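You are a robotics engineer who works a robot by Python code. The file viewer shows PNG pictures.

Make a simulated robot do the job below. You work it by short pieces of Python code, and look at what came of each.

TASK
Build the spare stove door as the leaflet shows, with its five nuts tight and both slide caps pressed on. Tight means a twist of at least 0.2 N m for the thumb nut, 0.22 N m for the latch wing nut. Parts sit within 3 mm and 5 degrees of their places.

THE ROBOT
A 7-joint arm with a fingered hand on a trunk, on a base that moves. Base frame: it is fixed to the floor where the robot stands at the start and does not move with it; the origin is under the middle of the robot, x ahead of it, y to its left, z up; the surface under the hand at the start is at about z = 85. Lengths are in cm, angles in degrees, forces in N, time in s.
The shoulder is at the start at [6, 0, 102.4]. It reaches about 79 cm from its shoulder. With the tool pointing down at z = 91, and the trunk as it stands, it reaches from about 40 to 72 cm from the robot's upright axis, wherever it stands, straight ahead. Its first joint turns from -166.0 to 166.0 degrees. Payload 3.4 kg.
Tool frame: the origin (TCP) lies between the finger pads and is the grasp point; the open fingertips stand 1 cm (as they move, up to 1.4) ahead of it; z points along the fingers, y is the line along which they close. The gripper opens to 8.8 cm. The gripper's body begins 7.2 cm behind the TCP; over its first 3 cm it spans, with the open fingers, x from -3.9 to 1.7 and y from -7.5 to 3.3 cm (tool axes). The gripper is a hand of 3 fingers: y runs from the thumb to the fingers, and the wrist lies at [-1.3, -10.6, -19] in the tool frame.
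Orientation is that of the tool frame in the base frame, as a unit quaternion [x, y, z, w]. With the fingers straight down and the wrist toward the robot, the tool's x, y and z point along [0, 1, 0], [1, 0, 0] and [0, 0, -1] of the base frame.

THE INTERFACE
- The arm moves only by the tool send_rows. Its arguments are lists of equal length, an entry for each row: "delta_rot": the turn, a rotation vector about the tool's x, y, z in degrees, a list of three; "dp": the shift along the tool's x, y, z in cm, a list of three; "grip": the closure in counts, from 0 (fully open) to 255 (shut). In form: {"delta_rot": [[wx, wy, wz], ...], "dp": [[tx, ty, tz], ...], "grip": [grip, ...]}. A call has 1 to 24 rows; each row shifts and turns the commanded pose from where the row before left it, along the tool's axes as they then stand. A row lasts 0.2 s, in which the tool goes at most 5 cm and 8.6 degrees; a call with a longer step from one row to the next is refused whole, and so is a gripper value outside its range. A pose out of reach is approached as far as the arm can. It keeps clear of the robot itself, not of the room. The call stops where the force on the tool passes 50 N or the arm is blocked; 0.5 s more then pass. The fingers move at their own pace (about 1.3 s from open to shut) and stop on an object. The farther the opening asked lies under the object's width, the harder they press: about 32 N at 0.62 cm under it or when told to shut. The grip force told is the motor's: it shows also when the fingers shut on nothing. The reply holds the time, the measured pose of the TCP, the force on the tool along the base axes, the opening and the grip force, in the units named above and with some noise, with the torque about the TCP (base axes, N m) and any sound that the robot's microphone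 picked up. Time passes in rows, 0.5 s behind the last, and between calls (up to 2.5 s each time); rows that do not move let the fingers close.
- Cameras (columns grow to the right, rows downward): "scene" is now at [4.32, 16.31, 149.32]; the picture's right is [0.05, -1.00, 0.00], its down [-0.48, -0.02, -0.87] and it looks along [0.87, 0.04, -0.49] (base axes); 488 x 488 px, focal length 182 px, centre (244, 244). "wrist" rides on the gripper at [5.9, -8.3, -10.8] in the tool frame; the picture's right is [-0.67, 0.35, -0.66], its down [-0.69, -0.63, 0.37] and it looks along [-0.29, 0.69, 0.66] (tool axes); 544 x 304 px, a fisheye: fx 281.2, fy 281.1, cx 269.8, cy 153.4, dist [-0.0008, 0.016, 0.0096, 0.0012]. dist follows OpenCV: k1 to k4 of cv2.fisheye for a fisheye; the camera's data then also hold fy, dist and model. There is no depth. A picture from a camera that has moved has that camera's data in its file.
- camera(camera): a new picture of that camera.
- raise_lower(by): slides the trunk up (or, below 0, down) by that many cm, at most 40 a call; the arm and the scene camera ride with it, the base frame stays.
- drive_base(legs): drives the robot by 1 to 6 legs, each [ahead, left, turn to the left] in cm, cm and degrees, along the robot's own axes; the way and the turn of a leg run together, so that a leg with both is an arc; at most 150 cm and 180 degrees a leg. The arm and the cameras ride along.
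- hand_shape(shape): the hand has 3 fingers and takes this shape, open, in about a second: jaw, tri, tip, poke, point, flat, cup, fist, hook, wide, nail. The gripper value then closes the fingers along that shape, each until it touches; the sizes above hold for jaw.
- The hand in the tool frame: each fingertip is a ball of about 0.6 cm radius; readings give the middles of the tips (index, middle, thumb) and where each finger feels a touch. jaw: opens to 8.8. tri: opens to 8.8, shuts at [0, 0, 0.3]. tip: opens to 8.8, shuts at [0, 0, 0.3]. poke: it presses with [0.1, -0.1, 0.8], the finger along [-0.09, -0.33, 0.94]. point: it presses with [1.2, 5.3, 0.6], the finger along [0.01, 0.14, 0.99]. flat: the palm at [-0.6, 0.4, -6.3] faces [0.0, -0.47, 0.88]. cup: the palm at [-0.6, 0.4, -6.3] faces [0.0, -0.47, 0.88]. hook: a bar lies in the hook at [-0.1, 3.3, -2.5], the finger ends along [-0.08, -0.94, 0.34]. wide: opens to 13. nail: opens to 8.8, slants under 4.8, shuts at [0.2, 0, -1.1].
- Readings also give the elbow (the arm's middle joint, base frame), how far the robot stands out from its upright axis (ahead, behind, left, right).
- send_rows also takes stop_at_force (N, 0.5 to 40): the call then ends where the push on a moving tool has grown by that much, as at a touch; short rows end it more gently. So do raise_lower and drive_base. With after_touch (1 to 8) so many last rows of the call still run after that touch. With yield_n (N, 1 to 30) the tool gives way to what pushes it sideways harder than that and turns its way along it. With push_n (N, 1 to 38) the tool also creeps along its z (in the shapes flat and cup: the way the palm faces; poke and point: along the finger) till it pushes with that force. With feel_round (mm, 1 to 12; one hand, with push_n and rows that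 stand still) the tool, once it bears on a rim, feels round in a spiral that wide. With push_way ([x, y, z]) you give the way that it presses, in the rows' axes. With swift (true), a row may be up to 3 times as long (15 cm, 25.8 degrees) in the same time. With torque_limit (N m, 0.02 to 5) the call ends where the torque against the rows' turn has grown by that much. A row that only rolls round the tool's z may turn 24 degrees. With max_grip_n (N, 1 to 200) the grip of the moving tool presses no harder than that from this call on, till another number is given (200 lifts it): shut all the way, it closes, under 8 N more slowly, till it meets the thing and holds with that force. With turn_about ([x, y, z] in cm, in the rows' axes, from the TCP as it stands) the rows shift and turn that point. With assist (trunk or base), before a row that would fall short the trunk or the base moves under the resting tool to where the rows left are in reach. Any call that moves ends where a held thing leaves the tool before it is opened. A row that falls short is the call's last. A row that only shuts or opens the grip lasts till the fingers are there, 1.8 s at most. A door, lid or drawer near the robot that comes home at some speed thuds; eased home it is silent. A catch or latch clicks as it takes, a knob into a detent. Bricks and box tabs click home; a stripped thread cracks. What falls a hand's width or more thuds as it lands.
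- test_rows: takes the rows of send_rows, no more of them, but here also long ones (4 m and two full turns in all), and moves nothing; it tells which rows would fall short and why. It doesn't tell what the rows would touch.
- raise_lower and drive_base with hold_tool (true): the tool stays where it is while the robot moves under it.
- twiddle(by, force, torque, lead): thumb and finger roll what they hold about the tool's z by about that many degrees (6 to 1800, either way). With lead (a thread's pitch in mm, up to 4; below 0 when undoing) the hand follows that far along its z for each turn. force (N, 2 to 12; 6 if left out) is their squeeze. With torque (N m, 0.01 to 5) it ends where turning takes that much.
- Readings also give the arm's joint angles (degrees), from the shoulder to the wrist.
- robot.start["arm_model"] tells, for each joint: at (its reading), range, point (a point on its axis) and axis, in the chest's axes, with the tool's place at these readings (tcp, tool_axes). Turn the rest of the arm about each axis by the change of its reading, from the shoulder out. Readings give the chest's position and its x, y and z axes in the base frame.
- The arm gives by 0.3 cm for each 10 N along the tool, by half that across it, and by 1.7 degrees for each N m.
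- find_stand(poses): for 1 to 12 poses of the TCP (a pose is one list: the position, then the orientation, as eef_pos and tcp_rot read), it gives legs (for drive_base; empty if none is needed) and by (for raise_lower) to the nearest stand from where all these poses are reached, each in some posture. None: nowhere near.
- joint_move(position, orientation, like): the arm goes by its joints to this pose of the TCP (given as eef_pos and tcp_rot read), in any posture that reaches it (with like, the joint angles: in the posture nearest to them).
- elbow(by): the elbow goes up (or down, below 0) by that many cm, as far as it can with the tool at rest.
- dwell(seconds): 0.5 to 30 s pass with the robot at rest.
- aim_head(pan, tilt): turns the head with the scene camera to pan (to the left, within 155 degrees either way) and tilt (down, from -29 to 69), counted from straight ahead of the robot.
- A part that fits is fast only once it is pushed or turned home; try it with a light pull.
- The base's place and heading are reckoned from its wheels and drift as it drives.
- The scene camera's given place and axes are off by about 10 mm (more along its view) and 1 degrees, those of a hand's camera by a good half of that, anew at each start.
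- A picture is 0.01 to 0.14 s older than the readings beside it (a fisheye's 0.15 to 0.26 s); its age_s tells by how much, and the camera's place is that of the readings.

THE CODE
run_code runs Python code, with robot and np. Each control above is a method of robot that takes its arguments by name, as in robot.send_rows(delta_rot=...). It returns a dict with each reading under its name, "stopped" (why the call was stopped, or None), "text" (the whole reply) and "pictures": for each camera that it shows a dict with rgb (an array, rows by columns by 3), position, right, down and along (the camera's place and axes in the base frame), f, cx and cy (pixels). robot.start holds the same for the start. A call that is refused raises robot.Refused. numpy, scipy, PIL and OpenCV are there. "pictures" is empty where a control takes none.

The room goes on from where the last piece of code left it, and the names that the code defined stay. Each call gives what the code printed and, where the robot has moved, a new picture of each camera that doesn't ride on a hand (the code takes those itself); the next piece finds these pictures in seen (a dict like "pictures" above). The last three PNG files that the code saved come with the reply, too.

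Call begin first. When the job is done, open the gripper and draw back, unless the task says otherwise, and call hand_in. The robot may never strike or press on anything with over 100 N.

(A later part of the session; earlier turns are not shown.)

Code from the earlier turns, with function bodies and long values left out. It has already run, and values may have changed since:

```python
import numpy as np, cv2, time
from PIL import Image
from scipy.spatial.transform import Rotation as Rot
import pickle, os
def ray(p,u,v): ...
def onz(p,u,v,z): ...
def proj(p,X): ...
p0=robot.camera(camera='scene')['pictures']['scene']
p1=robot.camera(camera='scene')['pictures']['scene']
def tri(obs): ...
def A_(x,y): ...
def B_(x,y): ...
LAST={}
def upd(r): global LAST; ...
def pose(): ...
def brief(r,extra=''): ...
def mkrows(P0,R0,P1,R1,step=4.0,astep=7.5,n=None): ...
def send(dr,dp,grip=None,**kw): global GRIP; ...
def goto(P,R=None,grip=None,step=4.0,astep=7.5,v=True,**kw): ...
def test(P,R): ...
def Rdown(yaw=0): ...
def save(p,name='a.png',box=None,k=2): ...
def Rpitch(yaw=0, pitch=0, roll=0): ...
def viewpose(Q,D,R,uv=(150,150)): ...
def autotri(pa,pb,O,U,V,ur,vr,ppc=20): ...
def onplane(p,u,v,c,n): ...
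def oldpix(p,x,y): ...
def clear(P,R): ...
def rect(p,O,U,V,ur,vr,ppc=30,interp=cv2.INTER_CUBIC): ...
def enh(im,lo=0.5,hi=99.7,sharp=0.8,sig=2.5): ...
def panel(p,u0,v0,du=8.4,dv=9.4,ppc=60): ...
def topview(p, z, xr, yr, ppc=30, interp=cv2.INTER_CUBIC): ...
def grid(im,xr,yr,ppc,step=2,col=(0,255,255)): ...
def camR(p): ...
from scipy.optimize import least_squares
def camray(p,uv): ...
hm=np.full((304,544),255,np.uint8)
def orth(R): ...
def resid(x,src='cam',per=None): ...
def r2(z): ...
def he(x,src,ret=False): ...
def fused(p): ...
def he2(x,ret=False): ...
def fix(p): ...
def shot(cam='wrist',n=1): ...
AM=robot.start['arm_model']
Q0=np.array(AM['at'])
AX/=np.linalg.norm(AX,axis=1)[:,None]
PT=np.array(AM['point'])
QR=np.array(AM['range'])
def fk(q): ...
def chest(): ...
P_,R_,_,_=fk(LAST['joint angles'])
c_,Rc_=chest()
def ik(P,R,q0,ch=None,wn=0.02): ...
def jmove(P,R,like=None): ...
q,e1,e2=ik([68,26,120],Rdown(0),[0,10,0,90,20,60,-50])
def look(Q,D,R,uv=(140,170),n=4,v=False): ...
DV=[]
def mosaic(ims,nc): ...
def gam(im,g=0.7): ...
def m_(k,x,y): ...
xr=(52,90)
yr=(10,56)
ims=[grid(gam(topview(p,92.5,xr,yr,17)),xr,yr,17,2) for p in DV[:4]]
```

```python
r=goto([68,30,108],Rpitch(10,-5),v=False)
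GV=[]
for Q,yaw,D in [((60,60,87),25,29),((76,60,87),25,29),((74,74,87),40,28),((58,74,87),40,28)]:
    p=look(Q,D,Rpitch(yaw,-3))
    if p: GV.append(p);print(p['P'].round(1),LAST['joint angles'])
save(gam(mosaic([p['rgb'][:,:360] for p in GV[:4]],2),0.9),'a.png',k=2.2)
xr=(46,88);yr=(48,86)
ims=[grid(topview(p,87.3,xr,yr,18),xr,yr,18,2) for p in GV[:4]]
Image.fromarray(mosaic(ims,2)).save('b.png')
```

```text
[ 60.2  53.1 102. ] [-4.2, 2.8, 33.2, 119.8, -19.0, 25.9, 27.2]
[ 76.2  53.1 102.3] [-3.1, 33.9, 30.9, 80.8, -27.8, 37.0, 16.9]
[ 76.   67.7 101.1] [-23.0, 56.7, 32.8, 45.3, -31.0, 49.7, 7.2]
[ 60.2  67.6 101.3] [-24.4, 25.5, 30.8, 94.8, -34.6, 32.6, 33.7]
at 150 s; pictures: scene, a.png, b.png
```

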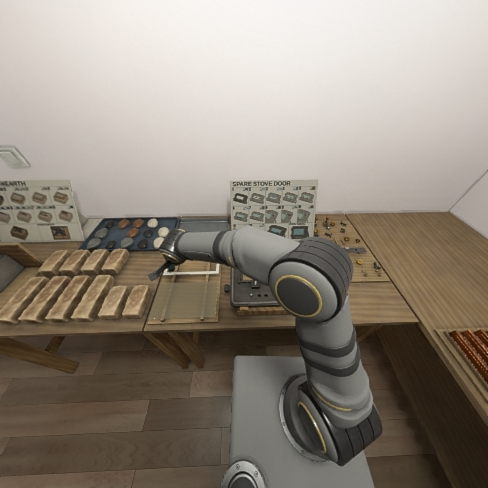

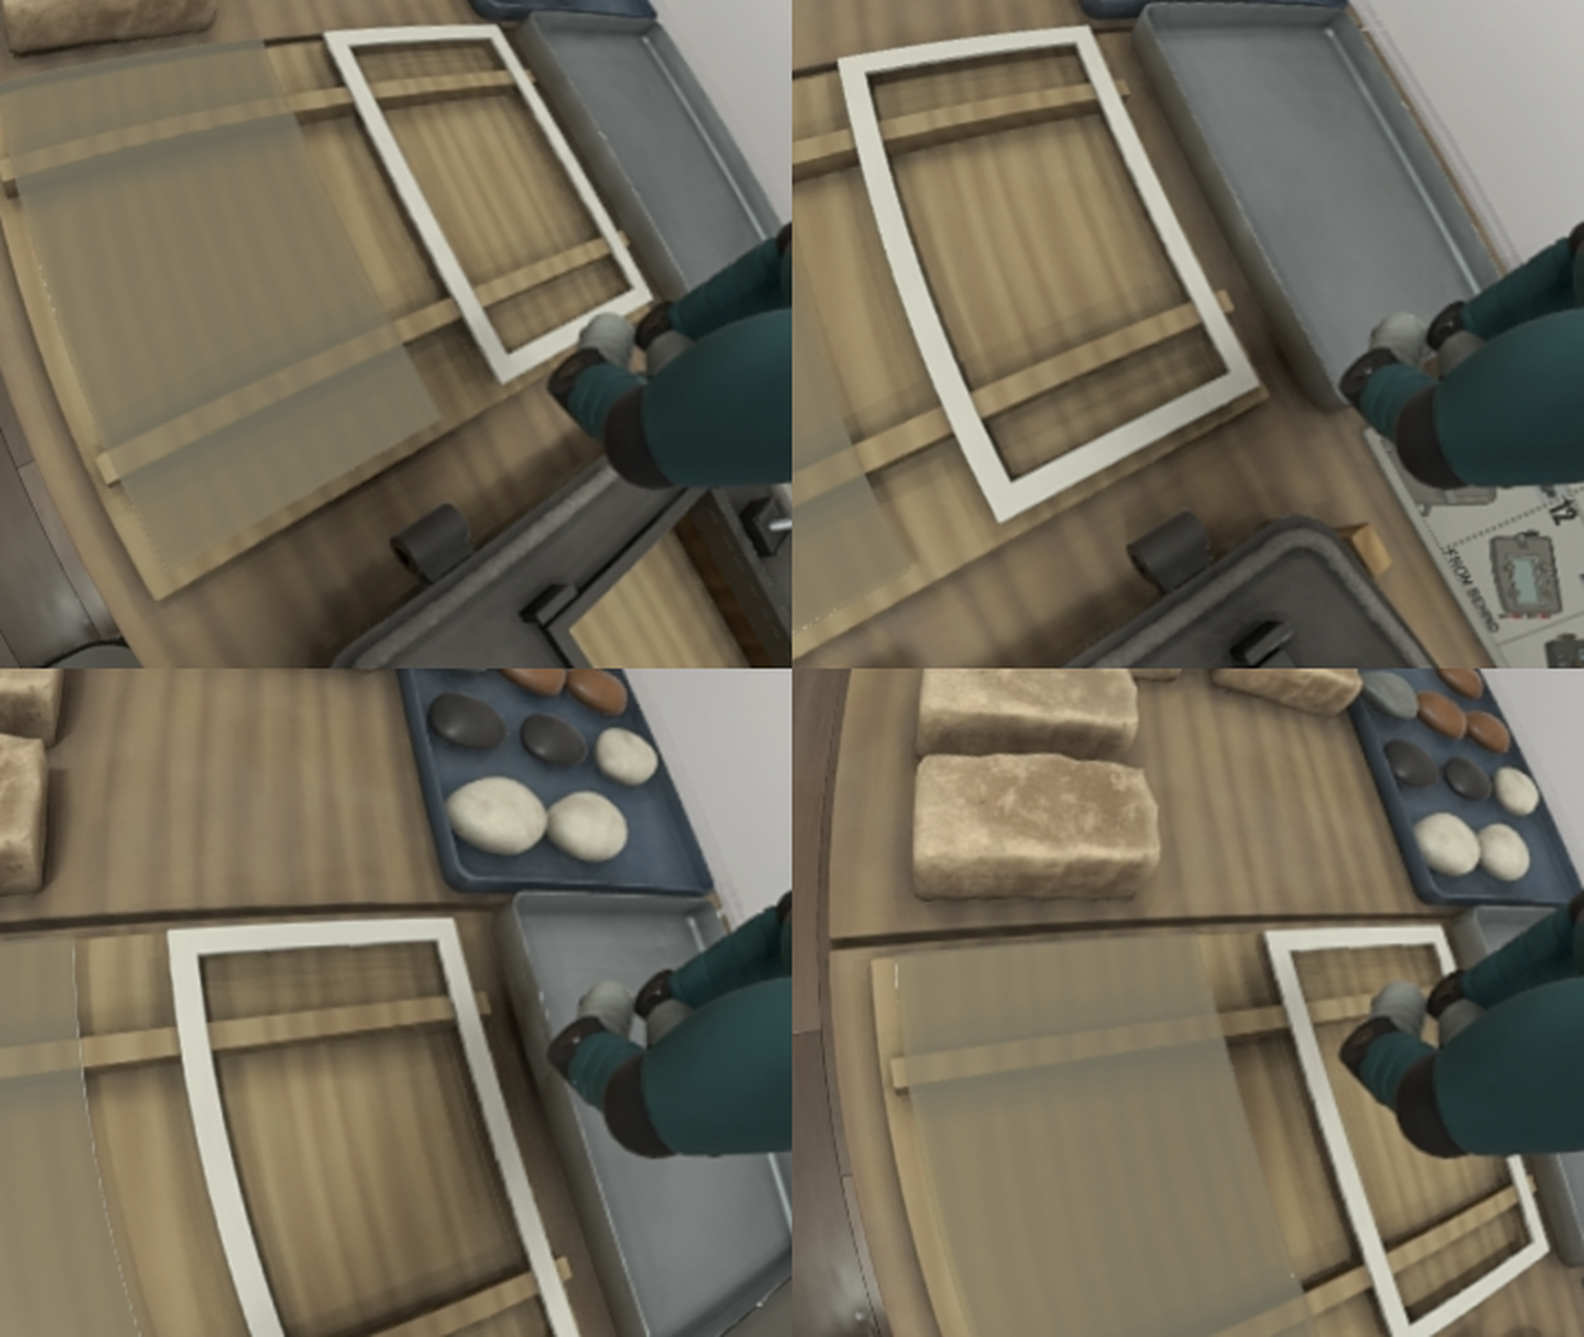

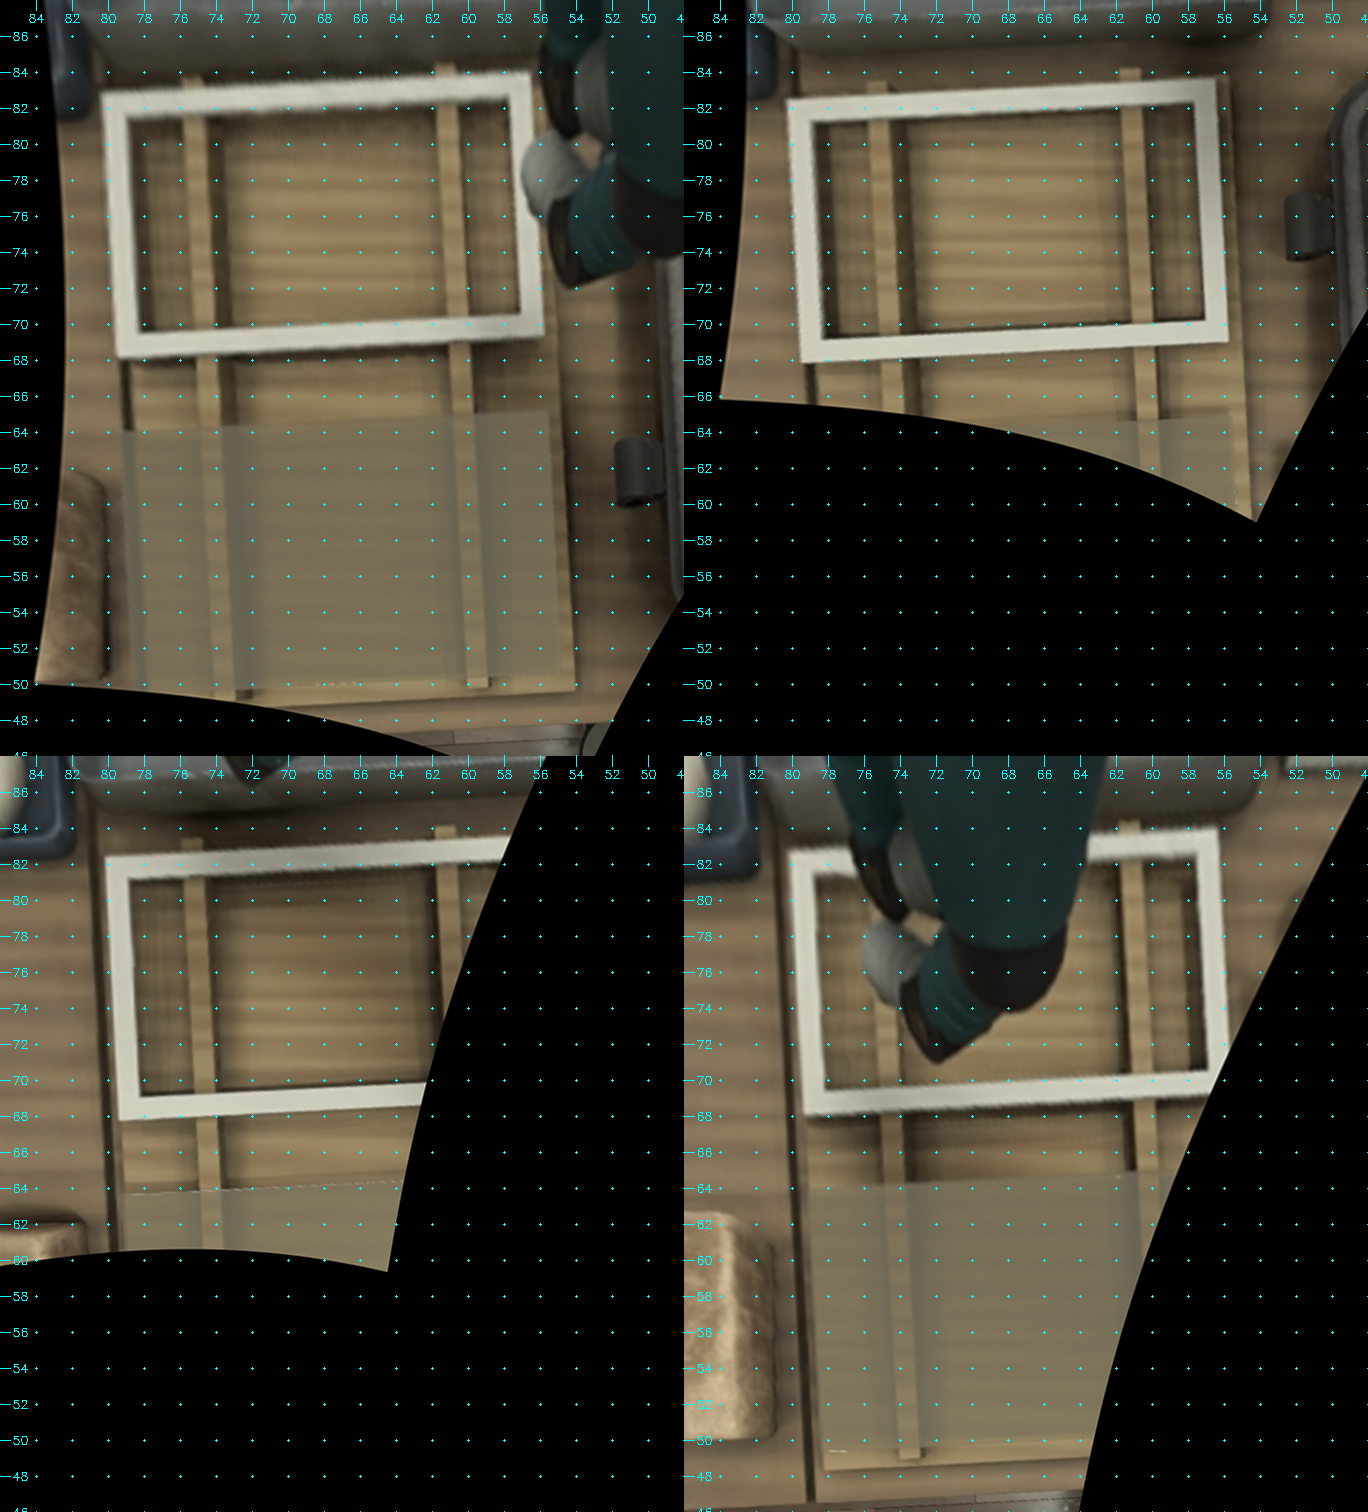

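```python
r=goto([62,50,110],Rpitch(20,0),v=False)
qd=Rot.from_matrix(Rdown(0)).as_quat().tolist()
for P in ([105,-2,87],[100,-8,87],[93,-13,87]):
    print(P,robot.find_stand(poses=[P+qd])['text'])
# reach by my model
for pit in (0,5,10,15,20,30):
    best=None
    for cz in (100,104,108,111):
        lo,hi=60,95
        for _ in range(9):
            m=(lo+hi)/2;q,e1,e2=ik([m,0,87],Rpitch(0,pit),[0,60,0,30,0,50,-5],ch=(np.array([0,0,cz]),np.eye(3)),wn=0.001)
            if e1<0.03 and e2<0.1 and q[3]>15: lo=m
            else: hi=m
        print(pit,cz,round(lo,1),end=' | ')
    print()
Image.fromarray(np.hstack([gam(p0['rgb'][250:400,100:400],0.6),gam(p1['rgb'][250:400,150:450],0.6)])).resize((1800,450),Image.LANCZOS).save('a.png')
```

```text
[105, -2, 87] legs: [[30.0, -15.0, 0.0]]
by: -20.0
[100, -8, 87] legs: [[30.0, -15.0, 0.0]]
by: -20.0
[93, -13, 87] legs: [[30.0, -15.0, 0.0]]
by: -20.0
0 100 73.8 | 0 104 74.1 | 0 108 74.1 | 0 111 73.9 | 
5 100 75.5 | 5 104 75.7 | 5 108 75.7 | 5 111 75.4 | 
10 100 77.1 | 10 104 77.2 | 10 108 77.1 | 10 111 76.8 | 
15 100 78.6 | 15 104 78.7 | 15 108 78.4 | 15 111 78.0 | 
20 100 80.0 | 20 104 79.9 | 20 108 79.6 | 20 111 79.1 | 
30 100 82.1 | 30 104 81.9 | 30 108 81.3 | 30 111 80.7 |
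at 152 s; pictures: scene, a.png
```

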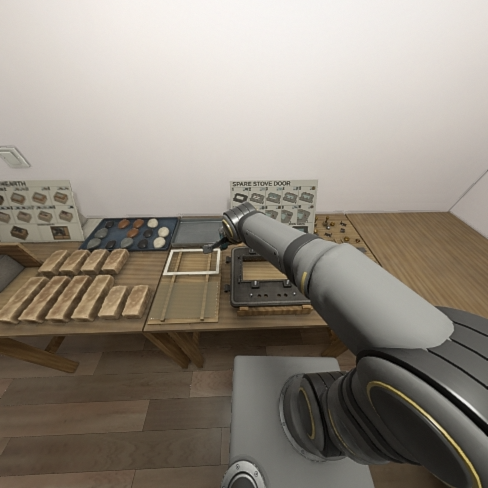

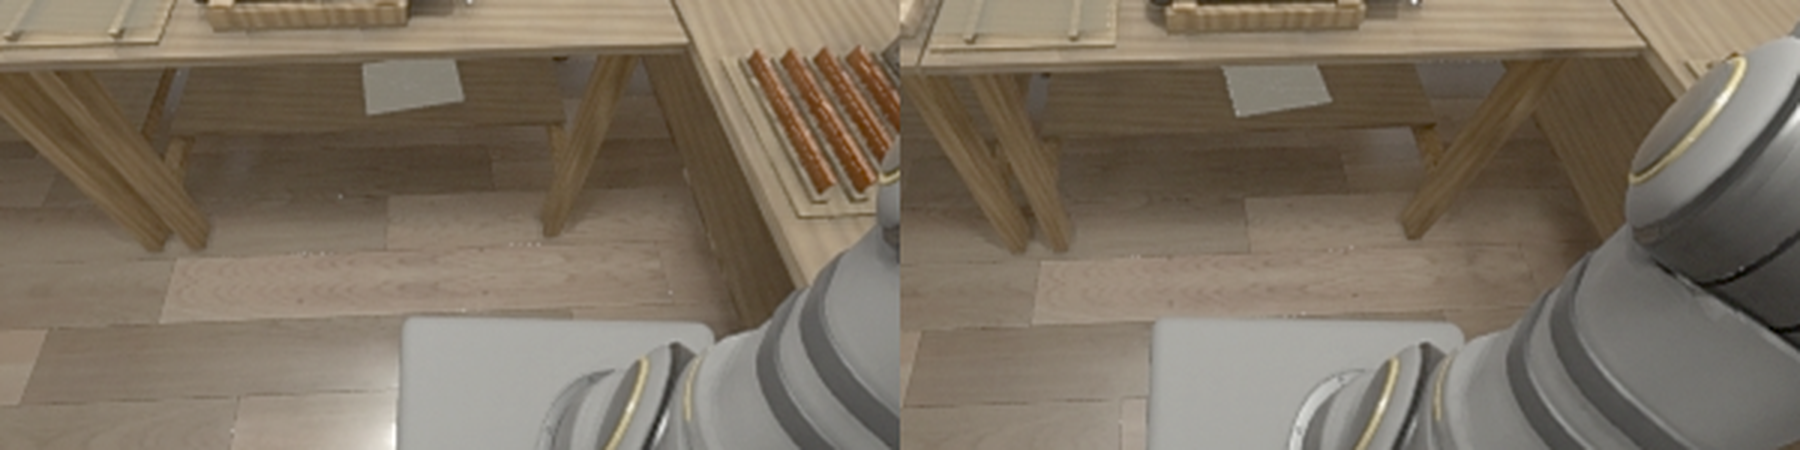

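```python
def A_(x,y): return (p0,100+x/3-.5,250+y/3-.5)
def B_(x,y): return (p1,150+(x-900)/3-.5,250+y/3-.5)
for n,a,b in [('footR',(550,236),(1412,238)),('footL',(200,248),(1060,250)),('shelfFR',(563,123),(1434,124)),('shelfFL',(172,135),(1040,136)),('legRtop',(617,58),(1535,62)),('tableFR',(688,43),(1643,47)),('pane',(367,114),(1237,116))]:
    X,res=tri([A_(*a),B_(*b)]);print(n,X.round(1),res,onz(*A_(*a),0).round(1))
for z in (66,68,70,72): print(z,onz(p0,233,357,z).round(1),onz(p0,338,357,z).round(1))
```

```text
footR [ 55.3 -13.6   3.6] [[-0.0, 0.3], [0.0, -0.3]] [ 56.9 -14.4   0. ]
footL [53.6 75.7 -0.3] [[-0.1, 0.4], [0.1, -0.4]] [53.8 75.6  0. ]
shelfFR [ 70.3 -14.4  33. ] [[-0.0, 0.1], [0.0, -0.1]] [ 89.9 -23.3   0. ]
shelfFL [69.6 78.5 28.4] [[-0.1, 0.2], [0.1, -0.2]] [85.8 93.6  0. ]
legRtop [ 59.1 -15.1  72.3] [[-0.0, 0.6], [-0.0, -0.6]] [114.4 -45.4   0. ]
tableFR [ 50.5 -19.3  87.2] [[0.0, 0.6], [-0.0, -0.6]] [120.8 -71.2   0. ]
pane [72.  31.6 33.7] [[-0.0, 0.3], [0.0, -0.3]] [93.  36.3  0. ]
66 [21.9 20.1 66. ] [ 21.9 -20.5  66. ]
68 [21.4 20.  68. ] [ 21.5 -19.6  68. ]
70 [21.  19.9 70. ] [ 21.  -18.7  70. ]
72 [20.5 19.8 72. ] [ 20.5 -17.8  72. ]
at 152 s; pictures: none, as the robot has not moved
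```

```python
r=goto([60,40,125],Rpitch(10,30),v=False)
r=upd(robot.aim_head(pan=0,tilt=5)); sc=shot('scene'); print(sc['position'])
Ph=sc['position']+np.array([21,0,1.]);Rh=np.eye(3)
q,e1,e2=ik(Ph,Rh,[-10,-10,0,90,0,-50,90]);print(q.round(1),e1,e2)
q2,e1,e2=ik(Ph,Rh,[-10,-10,0,90,0,-50,-90]);print(q2.round(1),e1,e2)
print(LAST['joint angles'])
print(test(Ph,Rh))
```

```text
[ 24.54  44.19 160.91]
[-141.3  -76.6  -27.4  110.1    6.6   -9.9  123.1] 0.0011864363197643265 0.011877294201285657
[ -8.2 -31.6   4.3 110.1 -35.5 -73.4 -92.9] 0.00045498705412225866 0.0017869257493275835
[-5.0, -39.8, 10.9, 127.2, -0.9, 25.2, 8.7]
would fall short: row 9, 10, 11, 12 (row 9: joint 5 at its end (1 is at the shoulder); short by 1.5 cm and 6.0 degrees; another posture of the arm reaches the last pose; with assist the robot looks for a place from which the rows are in reach)
fingertips at the last pose, as now bent (base frame): [[46.0, 43.9, 157.0], [44.8, 43.7, 157.0], [47.3, 45.8, 160.3]]
at 155 s; pictures: scene
```

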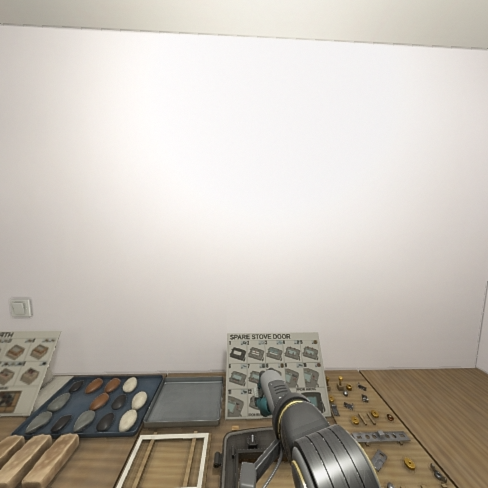

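```python
r=jmove(Ph,Rh,q2)
HS={}
def sideview(p,ppc=24):
    P,R=p['tool']
    im=rect(p,P,R[:,1],R[:,2],(-12,10),(-15,4),ppc,cv2.INTER_LANCZOS4).copy()
    for y in range(-12,11):
        for z in range(-15,5):
            cv2.circle(im,(int((y+12)*ppc),int((z+15)*ppc)),2 if (y%5==0 and z%5==0) else 1,(255,0,0),-1)
    return im
ims=[]
for sh,gs in [('jaw',[0,160,255]),('tip',[160,255]),('nail',[140,200,255]),('wide',[0])]:
    r=upd(robot.hand_shape(shape=sh));GRIP=0
    for g in gs:
        r=send([[0,0,0]],[[0,0,0]],g); upd(robot.dwell(seconds=0.5))
        p=shot('scene',n=3);HS[sh,g]=(p,shot(n=2),r['fingertips']);print(sh,g,r['finger_gap'],r['fingertips'])
        im=sideview(p)
        for t in r['fingertips']: cv2.circle(im,(int((t[1]+12)*24),int((t[2]+15)*24)),14,(0,255,0),1)
        cv2.putText(im,f'{sh} {g}',(5,440),0,0.7,(255,0,0),2);ims.append(im)
Image.fromarray(mosaic(ims,3)).save('a.png')
```

```text
jm eef_pos=[45.43, 44.13, 161.9] tcp_rot=[-0.001, 0.001, 0.001, 1.0] ft_force=[-0.1, -0.6, -0.9] torque=[-0.01, 0.0, -0.01] finger_gap=0.01 finger_force=0.1   
[-5.7, -31.9, 5.6, 110.1, -35.0, -74.0, -91.7]
jaw 0 8.15 [[0.47, 4.92, 0.21], [-0.87, 5.02, 0.41], [0.02, -5.08, 0.07]]
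jaw 160 3.32 [[0.54, 2.21, 0.31], [-0.86, 2.22, 0.31], [-0.02, -2.28, 0.21]]
jaw 255 0.0 [[0.63, 0.17, 0.31], [-0.99, -0.02, 0.26], [-0.09, -0.22, 0.15]]
tip 160 3.03 [[-0.01, 2.1, 0.34], [-0.81, -0.33, -4.01], [-0.03, -2.24, 0.16]]
tip 255 0.04 [[0.03, 0.27, 0.35], [-0.79, -0.32, -4.01], [0.01, -0.6, 0.24]]
nail 140 3.95 [[0.16, 2.49, -1.06], [-0.9, -0.3, -4.06], [0.12, -2.63, -1.23]]
nail 200 1.77 [[0.2, 1.55, -1.03], [-0.61, -0.33, -4.02], [0.13, -1.44, -1.2]]
nail 255 0.01 [[0.43, 0.3, -1.08], [-0.61, -0.33, -4.02], [0.18, -0.49, -1.2]]
wide 0 12.94 [[0.49, 7.0, -1.12], [-0.96, 7.09, -1.14], [0.0, -7.14, -1.28]]
at 179 s; pictures: scene, a.png
```

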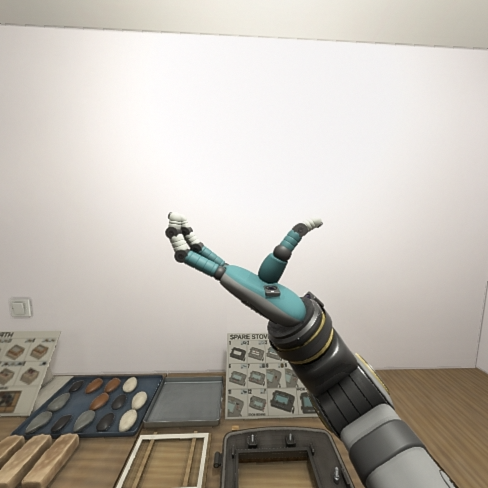

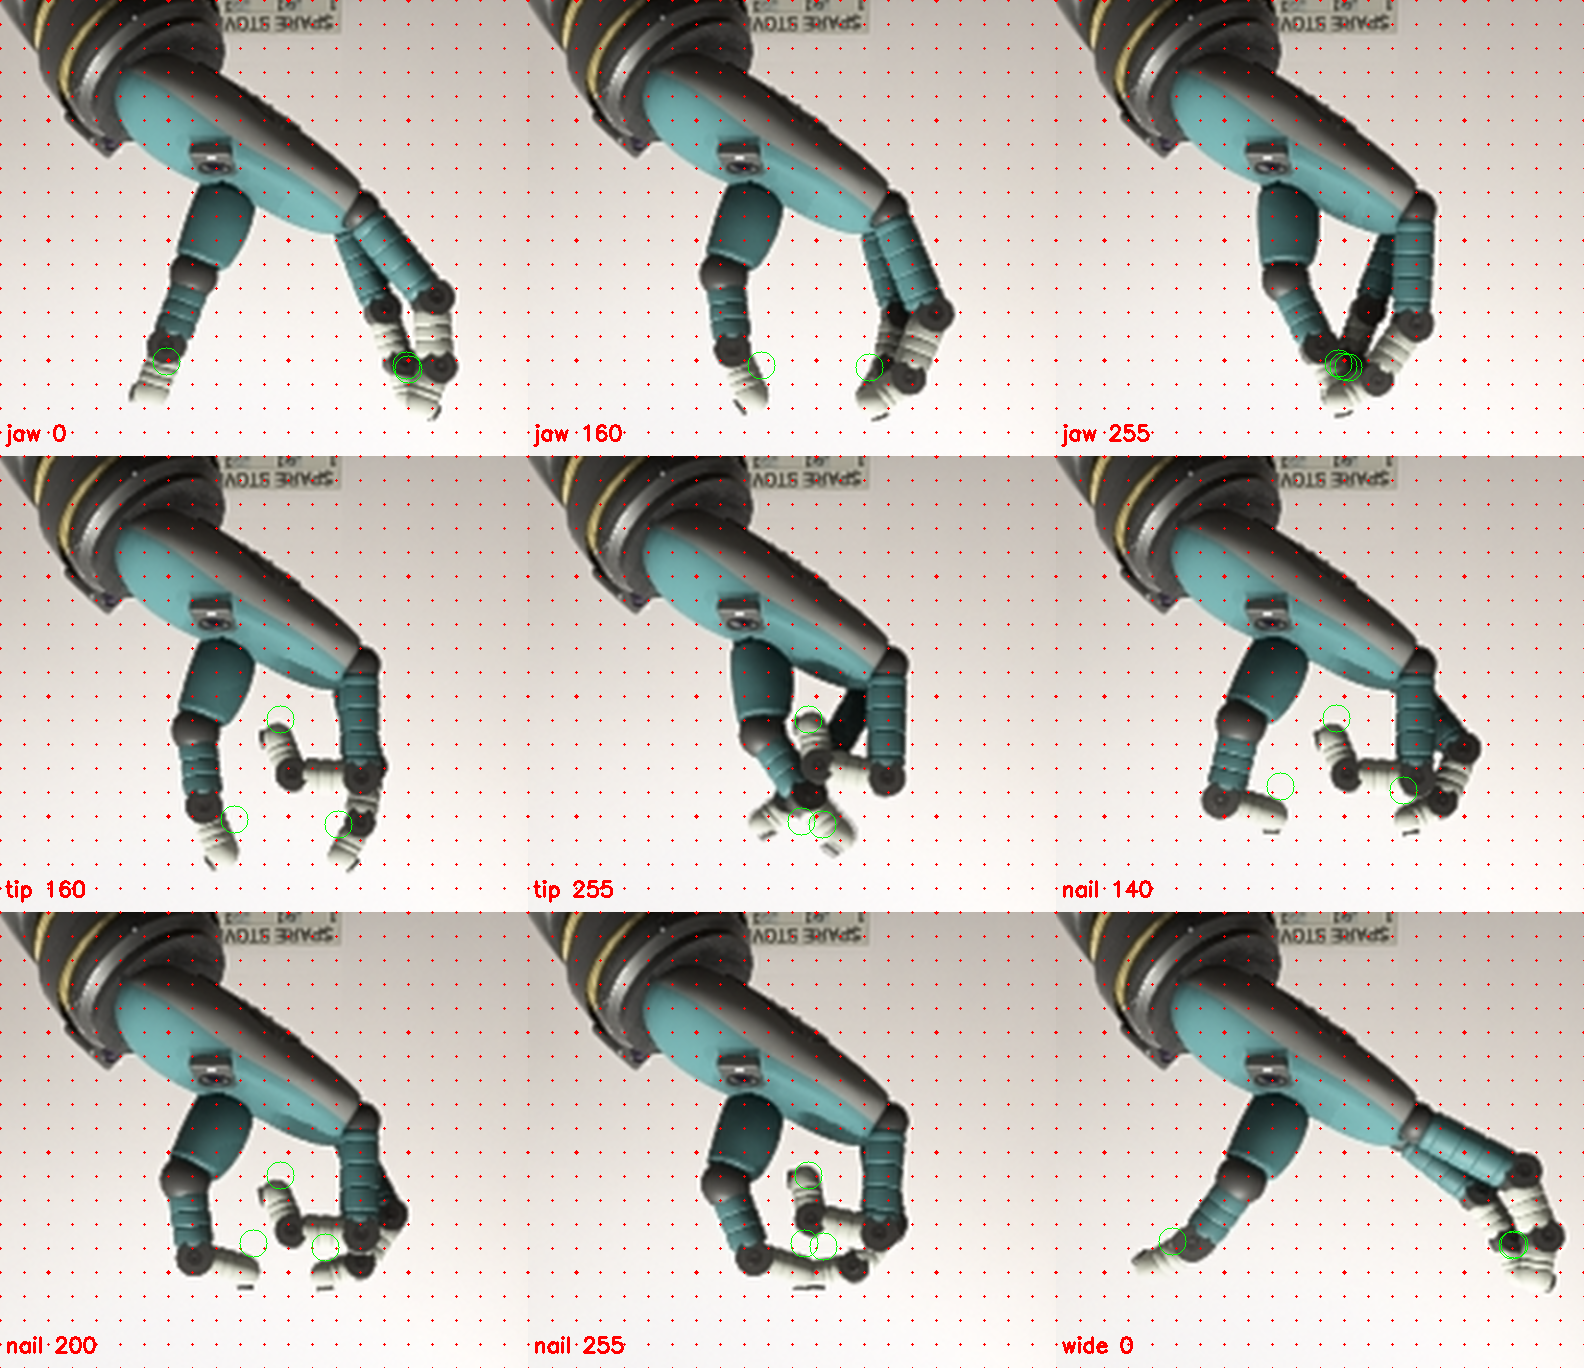

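```python
r=upd(robot.hand_shape(shape='fist'));GRIP=0
q,e1,e2=ik([66,28,120],Rdown(0),[0,0,0,95,0,53,-5]);r=jmove([66,28,120],Rdown(0),q)
r=upd(robot.drive_base(legs=[[-12,16,0]]));print(r['robot x, y, heading'],r['eef_pos'])
r=upd(robot.aim_head(pan=0,tilt=45))
DV=[]
for Q,yaw,pit,D in [((63,26,92),-15,-8,21),((63,42,92),0,-8,21),((76,44,92),10,0,21),((76,26,92),-15,0,21),((70,34,92),-45,0,24),((68,38,92),40,0,24)]:
    p=look(Q,D,Rpitch(yaw,pit),(130,190))
    if p: DV.append(p);print(p['P'].round(1),LAST['joint angles'])
save(gam(mosaic([p['rgb'][:,:320] for p in DV],3)),'a.png',k=1.7)
```

```text
jm eef_pos=[66.13, 28.03, 120.03] tcp_rot=[0.706, 0.708, 0.001, 0.001] ft_force=[-0.8, -0.3, 0.2] torque=[-0.01, -0.03, 0.02] finger_gap=0.0 finger_force=0.0   
[1.1, -10.7, -2.0, 100.8, 2.2, 53.0, -4.0]
[7.75, 43.77, 0.1] [54.13, 43.8, 120.06]
[63.6 19.8 99.9] [20.4, 35.5, -13.1, 77.1, 21.9, 41.6, -27.2]
[ 65.5  36.  100.2] [5.7, 27.6, -8.4, 88.5, 16.5, 36.6, -23.0]
[ 78.2  38.7 100.3] [8.0, 55.4, -2.7, 44.7, 18.8, 45.9, -27.5]
[ 75.7  20.1 100.3] [20.6, 62.7, -10.7, 32.1, 18.3, 49.7, -14.4]
[ 66.1  29.9 103.2] [-21.1, 31.8, -42.2, 87.5, 2.1, 36.0, 32.6]
[ 71.8  33.5 103.1] [24.0, 51.0, 9.1, 47.6, 26.8, 63.8, -67.6]
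at 204 s; pictures: scene, a.png
```

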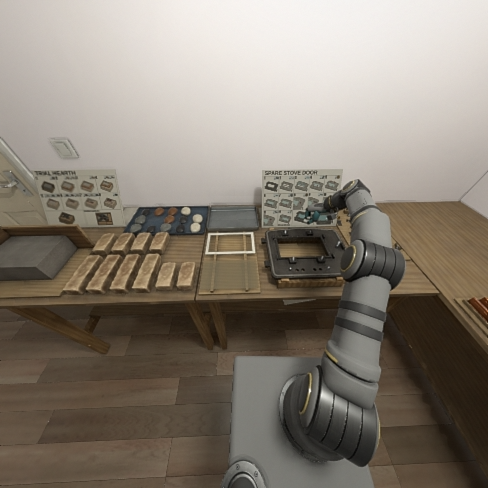

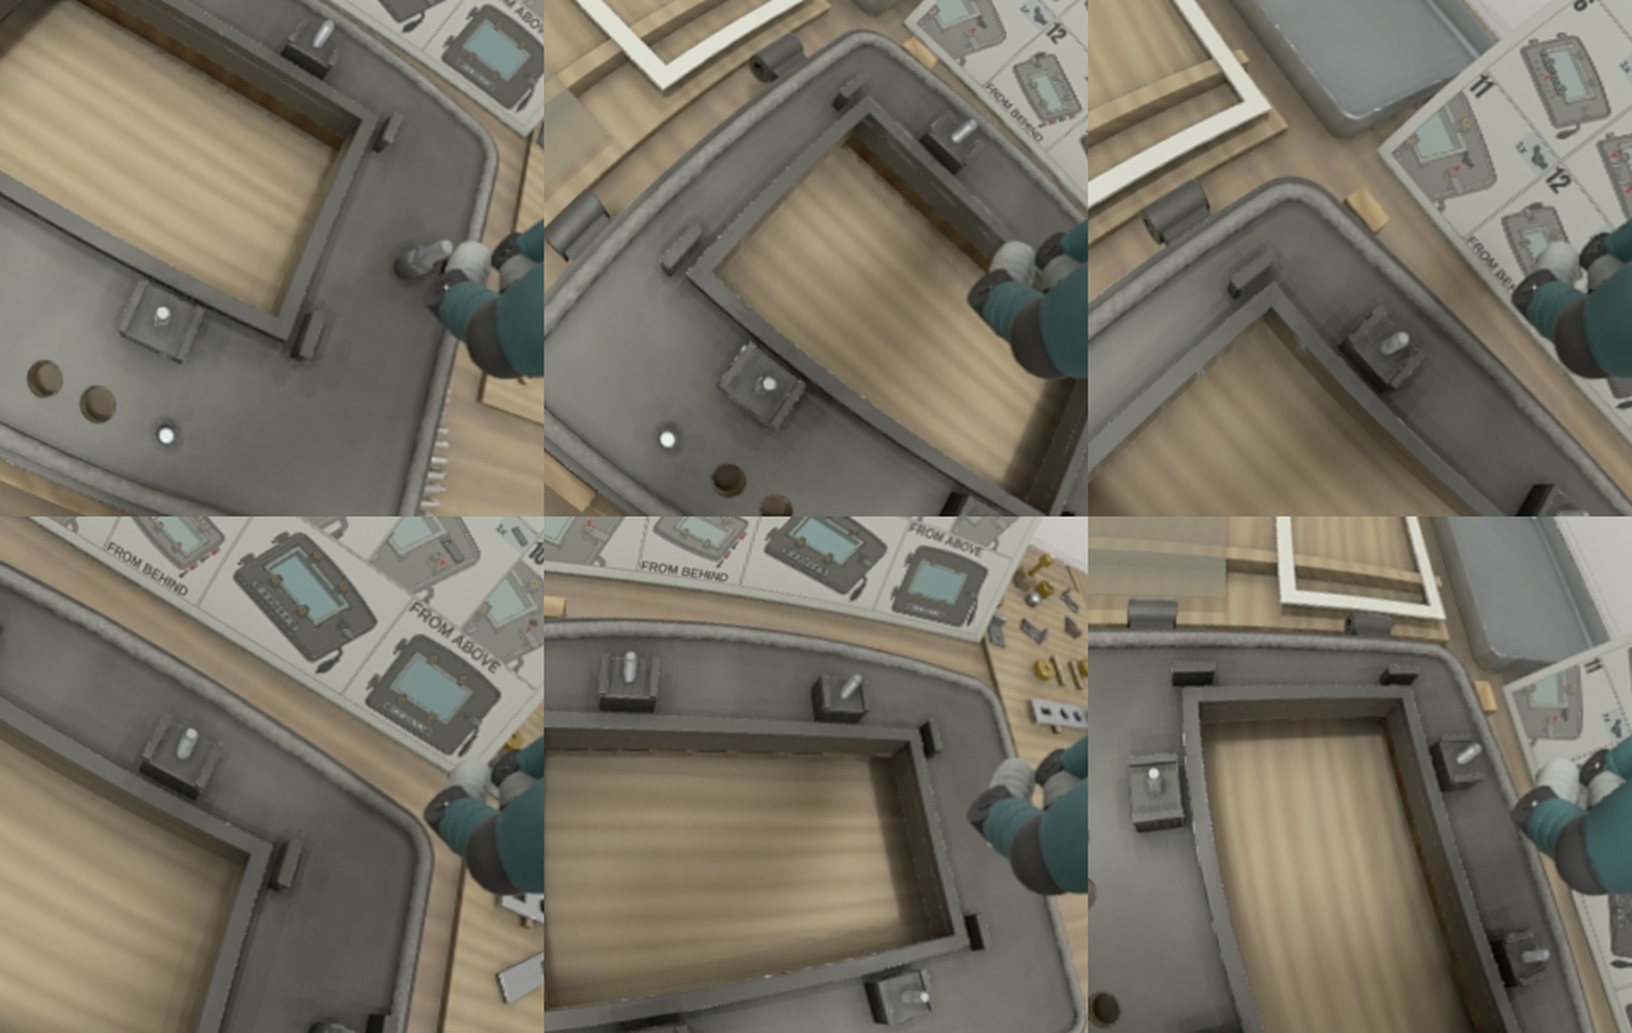

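```python
def visible(p,X,mg=12):
    D=np.array(X)-p['position']
    if D@p['along']<2:return False
    u,v=proj(p,X);return mg<u<544-mg and mg<v<304-mg and hm[int(v),int(u)]>0
def patch(p,X,h=2.0,ppc=60,yaw=0,g=0.7,ticks=True,auto=True):
    c,s=np.cos(np.radians(yaw)),np.sin(np.radians(yaw));ex=np.array([c,s,0]);ey=np.array([-s,c,0])
    hx,hy=(h,h) if np.isscalar(h) else h
    im=rect(p,X,-ey,-ex,(-hy,hy),(-hx,hx),ppc,cv2.INTER_LANCZOS4)
    im=(enh(gam(im,g),0.2,99.9,0.6,ppc/14) if auto and im.max()>0 else gam(im,g)).copy()
    if ticks:
        for a in np.arange(-np.floor(hx*2)/2,hx+.01,.5):
            for b in np.arange(-np.floor(hy*2)/2,hy+.01,.5):
                pt=(int(round((hy-b)*ppc-.5)),int(round((hx-a)*ppc-.5)))
                if a==0 and b==0: cv2.drawMarker(im,pt,(255,0,0),cv2.MARKER_CROSS,9,1)
                elif a%1==0 and b%1==0: cv2.circle(im,pt,1,(0,255,255),-1)
    return im
def patches(vs,Xs,h=2.0,ppc=60,yaw=0,nc=4,name='a.png',**kw):
    rows=[];idx=[]
    for X in Xs:
        ks=[k for k,p in enumerate(vs) if visible(p,X)];ks=sorted(ks,key=lambda k:np.linalg.norm(vs[k]['position']-X))[:nc]
        ims=[patch(vs[k],np.array(X,float),h,ppc,yaw,**kw) for k in ks]
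        for k,im in zip(ks,ims): cv2.putText(im,str(k),(3,14),0,0.5,(255,255,0),1)
        rows+=ims+[np.zeros((4,4,3),np.uint8)]*(nc-len(ims));idx.append(ks)
    Image.fromarray(mosaic(rows,nc)).save(name);return idx
def v_(k,x,y): return (DV[k],(x-544*(k%3))/1.7-.5,(y-516.8*(k//3))/1.7-.5)
ST={}
for n,obs in dict(FR=[v_(0,162,313),v_(4,923,997)],FL=[v_(1,769,383),v_(5,1154,773)],BR=[v_(0,327,27),v_(3,191,733),v_(4,856,679),v_(5,1543,956)],BL=[v_(1,971,124),v_(2,1403,338),v_(4,630,657),v_(5,1475,749)]).items():
    X,res=tri(obs);print(n,X.round(2),res);ST[n]=X
print(patches(DV,[np.r_[X[:2],94.2] for X in ST.values()],h=2.4,ppc=70,yaw=2.3))
```

```text
FR [61.48 28.39 94.47] [[-0.2, 0.1], [0.0, -0.2]]
FL [60.85 40.34 94.81] [[-0.0, 0.0], [0.0, -0.0]]
BR [78.31 29.27 94.36] [[0.4, -0.5], [0.8, 0.8], [-0.5, 1.2], [0.6, -0.8]]
BL [77.74 41.29 94.4 ] [[-0.5, -0.5], [-0.7, 0.4], [0.4, 0.9], [1.3, 0.0]]
[[0, 4], [1, 5], [3, 5, 0, 4], [2, 4, 1, 5]]
at 204 s; pictures: a.png
```

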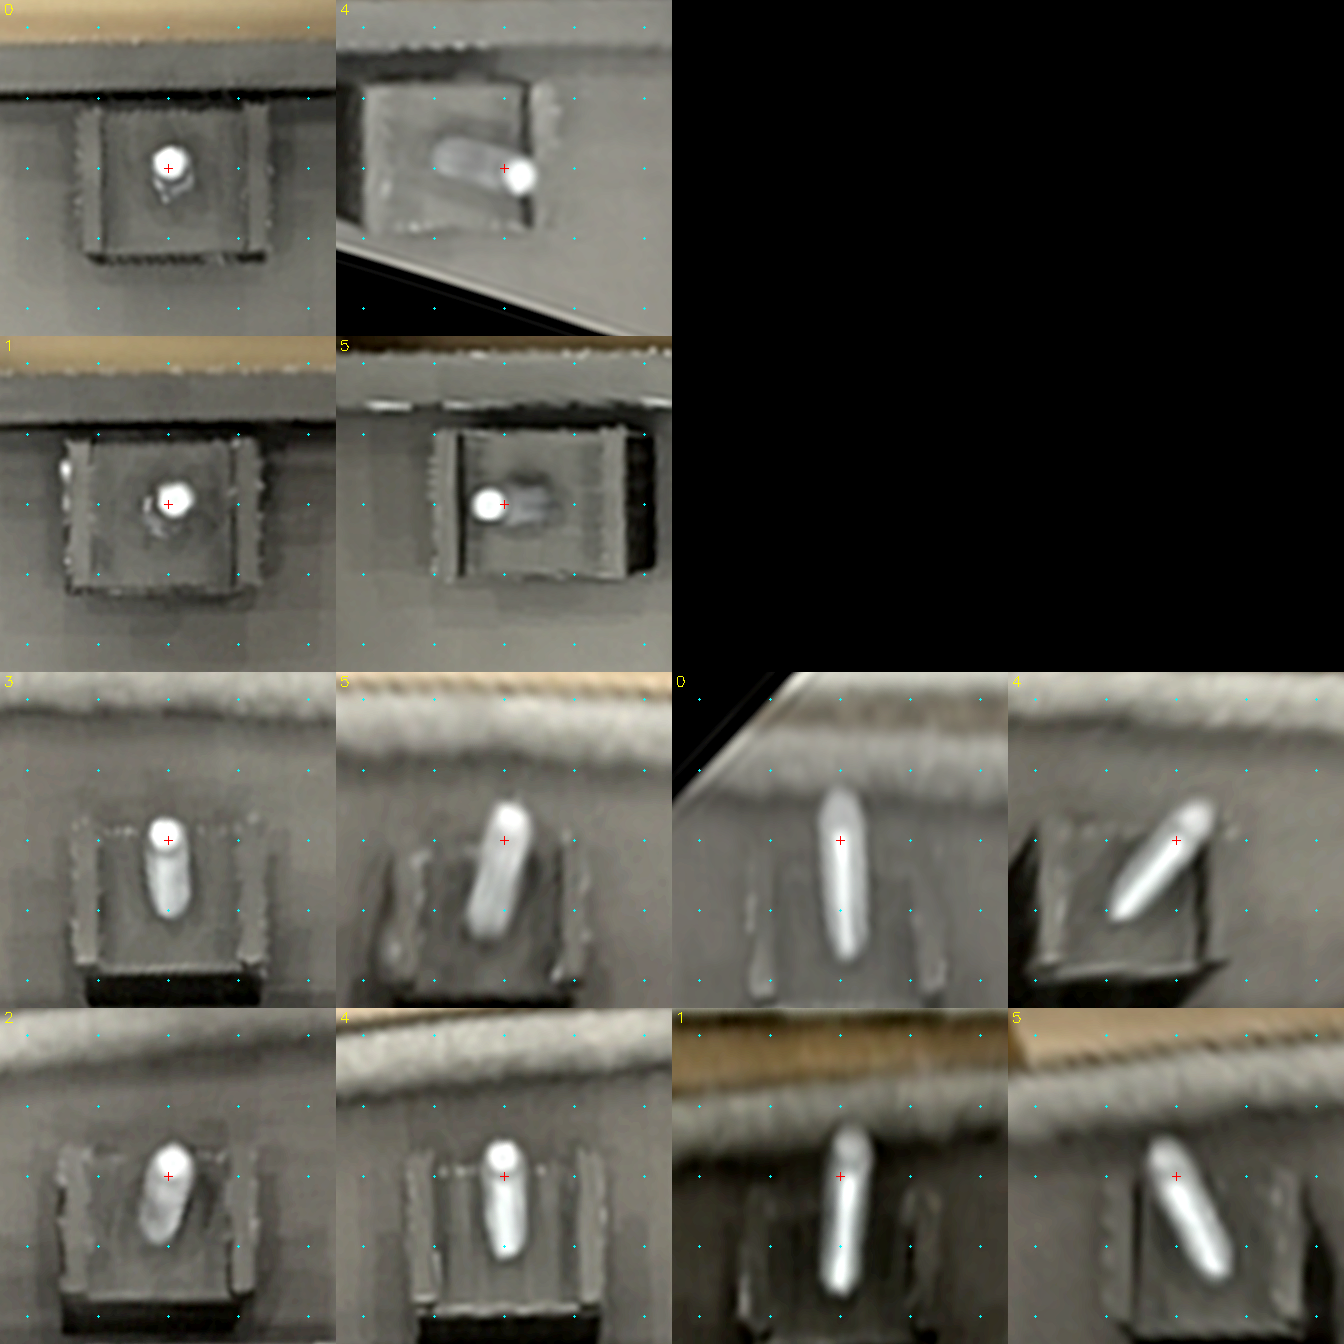

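```python
def patches(vs,Xs,h=2.0,ppc=60,yaw=0,nc=4,name='a.png',**kw):
    global PL
    rows=[];idx=[]
    for X in Xs:
        ks=[k for k,p in enumerate(vs) if visible(p,X)];ks=sorted(ks,key=lambda k:np.linalg.norm(vs[k]['position']-X))[:nc]
        ims=[patch(vs[k],np.array(X,float),h,ppc,yaw,**kw) for k in ks]
        for k,im in zip(ks,ims): cv2.putText(im,str(k),(3,14),0,0.5,(255,255,0),1)
        rows+=ims+[np.zeros((4,4,3),np.uint8)]*(nc-len(ims));idx.append(ks)
    Image.fromarray(mosaic(rows,nc)).save(name);PL=dict(vs=list(vs),Xs=[np.array(X,float) for X in Xs],h=h,ppc=ppc,yaw=yaw,idx=idx);PLS[name]=PL;return idx
PLS={}
def pk(x,y,name=None):
    L=PLS[name] if name else PL;h=L['h'];hx,hy=(h,h) if np.isscalar(h) else h;W=int(round(2*hy*L['ppc']));H=int(round(2*hx*L['ppc']))
    r,c=int(y//H),int(x//W);p=L['vs'][L['idx'][r][c]];a=hx-(y-r*H+.5)/L['ppc'];b=hy-(x-c*W+.5)/L['ppc']
    cs,s=np.cos(np.radians(L['yaw'])),np.sin(np.radians(L['yaw']))
    X=L['Xs'][r]+a*np.array([cs,s,0])+b*np.array([-s,cs,0]);return (p,*proj(p,X))
def T(*pts,name=None,z=None):
    o=[pk(*q,name=name) for q in pts]
    if z is None: X,res=tri(o);return X.round(2),res
    Xs=np.array([onz(*q,z) for q in o]);wt=np.array([abs(ray(*q)[2])**2/np.linalg.norm(q[0]['position']-x) for q,x in zip(o,Xs)]);return (wt@Xs/wt.sum()).round(2),Xs[:,:2].round(2).tolist()
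patches(DV,[np.r_[X[:2],94.2] for X in ST.values()],h=2.4,ppc=70,yaw=2.3,name='c.png')
tops=dict(FR=[(170,162),(520,176)],FL=[(175,499),(488,504)],BR=[(165,835),(511,820),(843,808),(1197,818)],BL=[(173,1161),(503,1157),(852,1145),(1163,1155)])
for n,v in tops.items(): print(n,T(*v),T(*v,z=94.55))
print('feet',T((172,900),(485,920),(847,938),(1126,907)),T((157,1227),(508,1243),(840,1275),(1214,1263)))
print('boss corner BR',T((98,972),(415,995),(1045,975)),'BL',T((88,1298),(440,1312)))
def fitrigid(A,B):
    A=np.array(A)[:,:2];B=np.array(B)[:,:2];a=A-A.mean(0);b=B-B.mean(0)
    th=np.arctan2((a[:,0]*b[:,1]-a[:,1]*b[:,0]).sum(),(a*b).sum());R=np.array([[np.cos(th),-np.sin(th)],[np.sin(th),np.cos(th)]]);t=B.mean(0)-R@A.mean(0)
    return t,np.degrees(th),(B-(A@R.T+t)).round(2)
B=[T(*tops[n],z=94.55)[0] for n in('FR','FL','BR','BL')]
t,th,res=fitrigid([[-8.4,-6],[-8.4,6],[8.4,-6],[8.4,6]],B);print(t,th,res)
DO=t;DY=th
def D2W(a,b,z): 
    c,s=np.cos(np.radians(DY)),np.sin(np.radians(DY));return np.array([DO[0]+c*a-s*b,DO[1]+s*a+c*b,z])
def W2D(X):
    c,s=np.cos(np.radians(DY)),np.sin(np.radians(DY));d=np.array(X[:2])-DO;return np.array([c*d[0]+s*d[1],-s*d[0]+c*d[1],X[2]]).round(2)
print(patches(DV,[D2W(a,b,91.8) for a,b in[(-6,-11),(-6,11),(6,-11),(6,11)]],h=2.4,ppc=70,yaw=DY,name='a.png'))
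os.remove('c.png')
```

```text
FR (array([61.45, 28.35, 94.58]), [[-0.5, 0.4], [0.1, -0.5]]) (array([61.46, 28.34, 94.55]), [[61.49, 28.34], [61.41, 28.35]])
FL (array([60.84, 40.3 , 94.85]), [[0.1, -0.1], [-0.1, 0.1]]) (array([60.86, 40.33, 94.55]), [[60.87, 40.27], [60.84, 40.42]])
BR (array([78.19, 29.25, 94.69]), [[1.0, -0.7], [0.2, 0.0], [-0.6, -0.2], [0.1, 0.8]]) (array([78.28, 29.24, 94.55]), [[78.18, 29.29], [78.29, 29.23], [78.37, 29.2], [78.38, 29.17]])
BL (array([77.64, 41.25, 94.71]), [[-0.0, 0.7], [0.4, 0.2], [-0.6, -0.7], [0.4, 0.1]]) (array([77.76, 41.26, 94.55]), [[77.76, 41.26], [77.76, 41.29], [77.8, 41.15], [77.73, 41.33]])
feet (array([78.14, 29.26, 92.93]), [[0.2, -0.9], [-0.0, 0.4], [-0.7, 0.2], [0.3, 0.0]]) (array([77.62, 41.24, 92.84]), [[0.0, 0.7], [0.1, 0.1], [-0.7, -0.4], [0.6, 0.0]])
boss corner BR (array([77.11, 30.35, 92.72]), [[0.7, -1.0], [-0.4, -0.5], [0.4, 0.8]]) BL (array([76.6 , 42.28, 92.68]), [[0.3, 0.0], [-0.2, 0.2]])
[69.59   34.7925] 2.9595804106810046 [[-0.05 -0.03]
 [-0.03 -0.02]
 [-0.01  0.01]
 [ 0.09  0.04]]
[[0, 4], [1, 5], [3, 0, 4], [2, 1, 5]]
at 204 s; pictures: a.png
```

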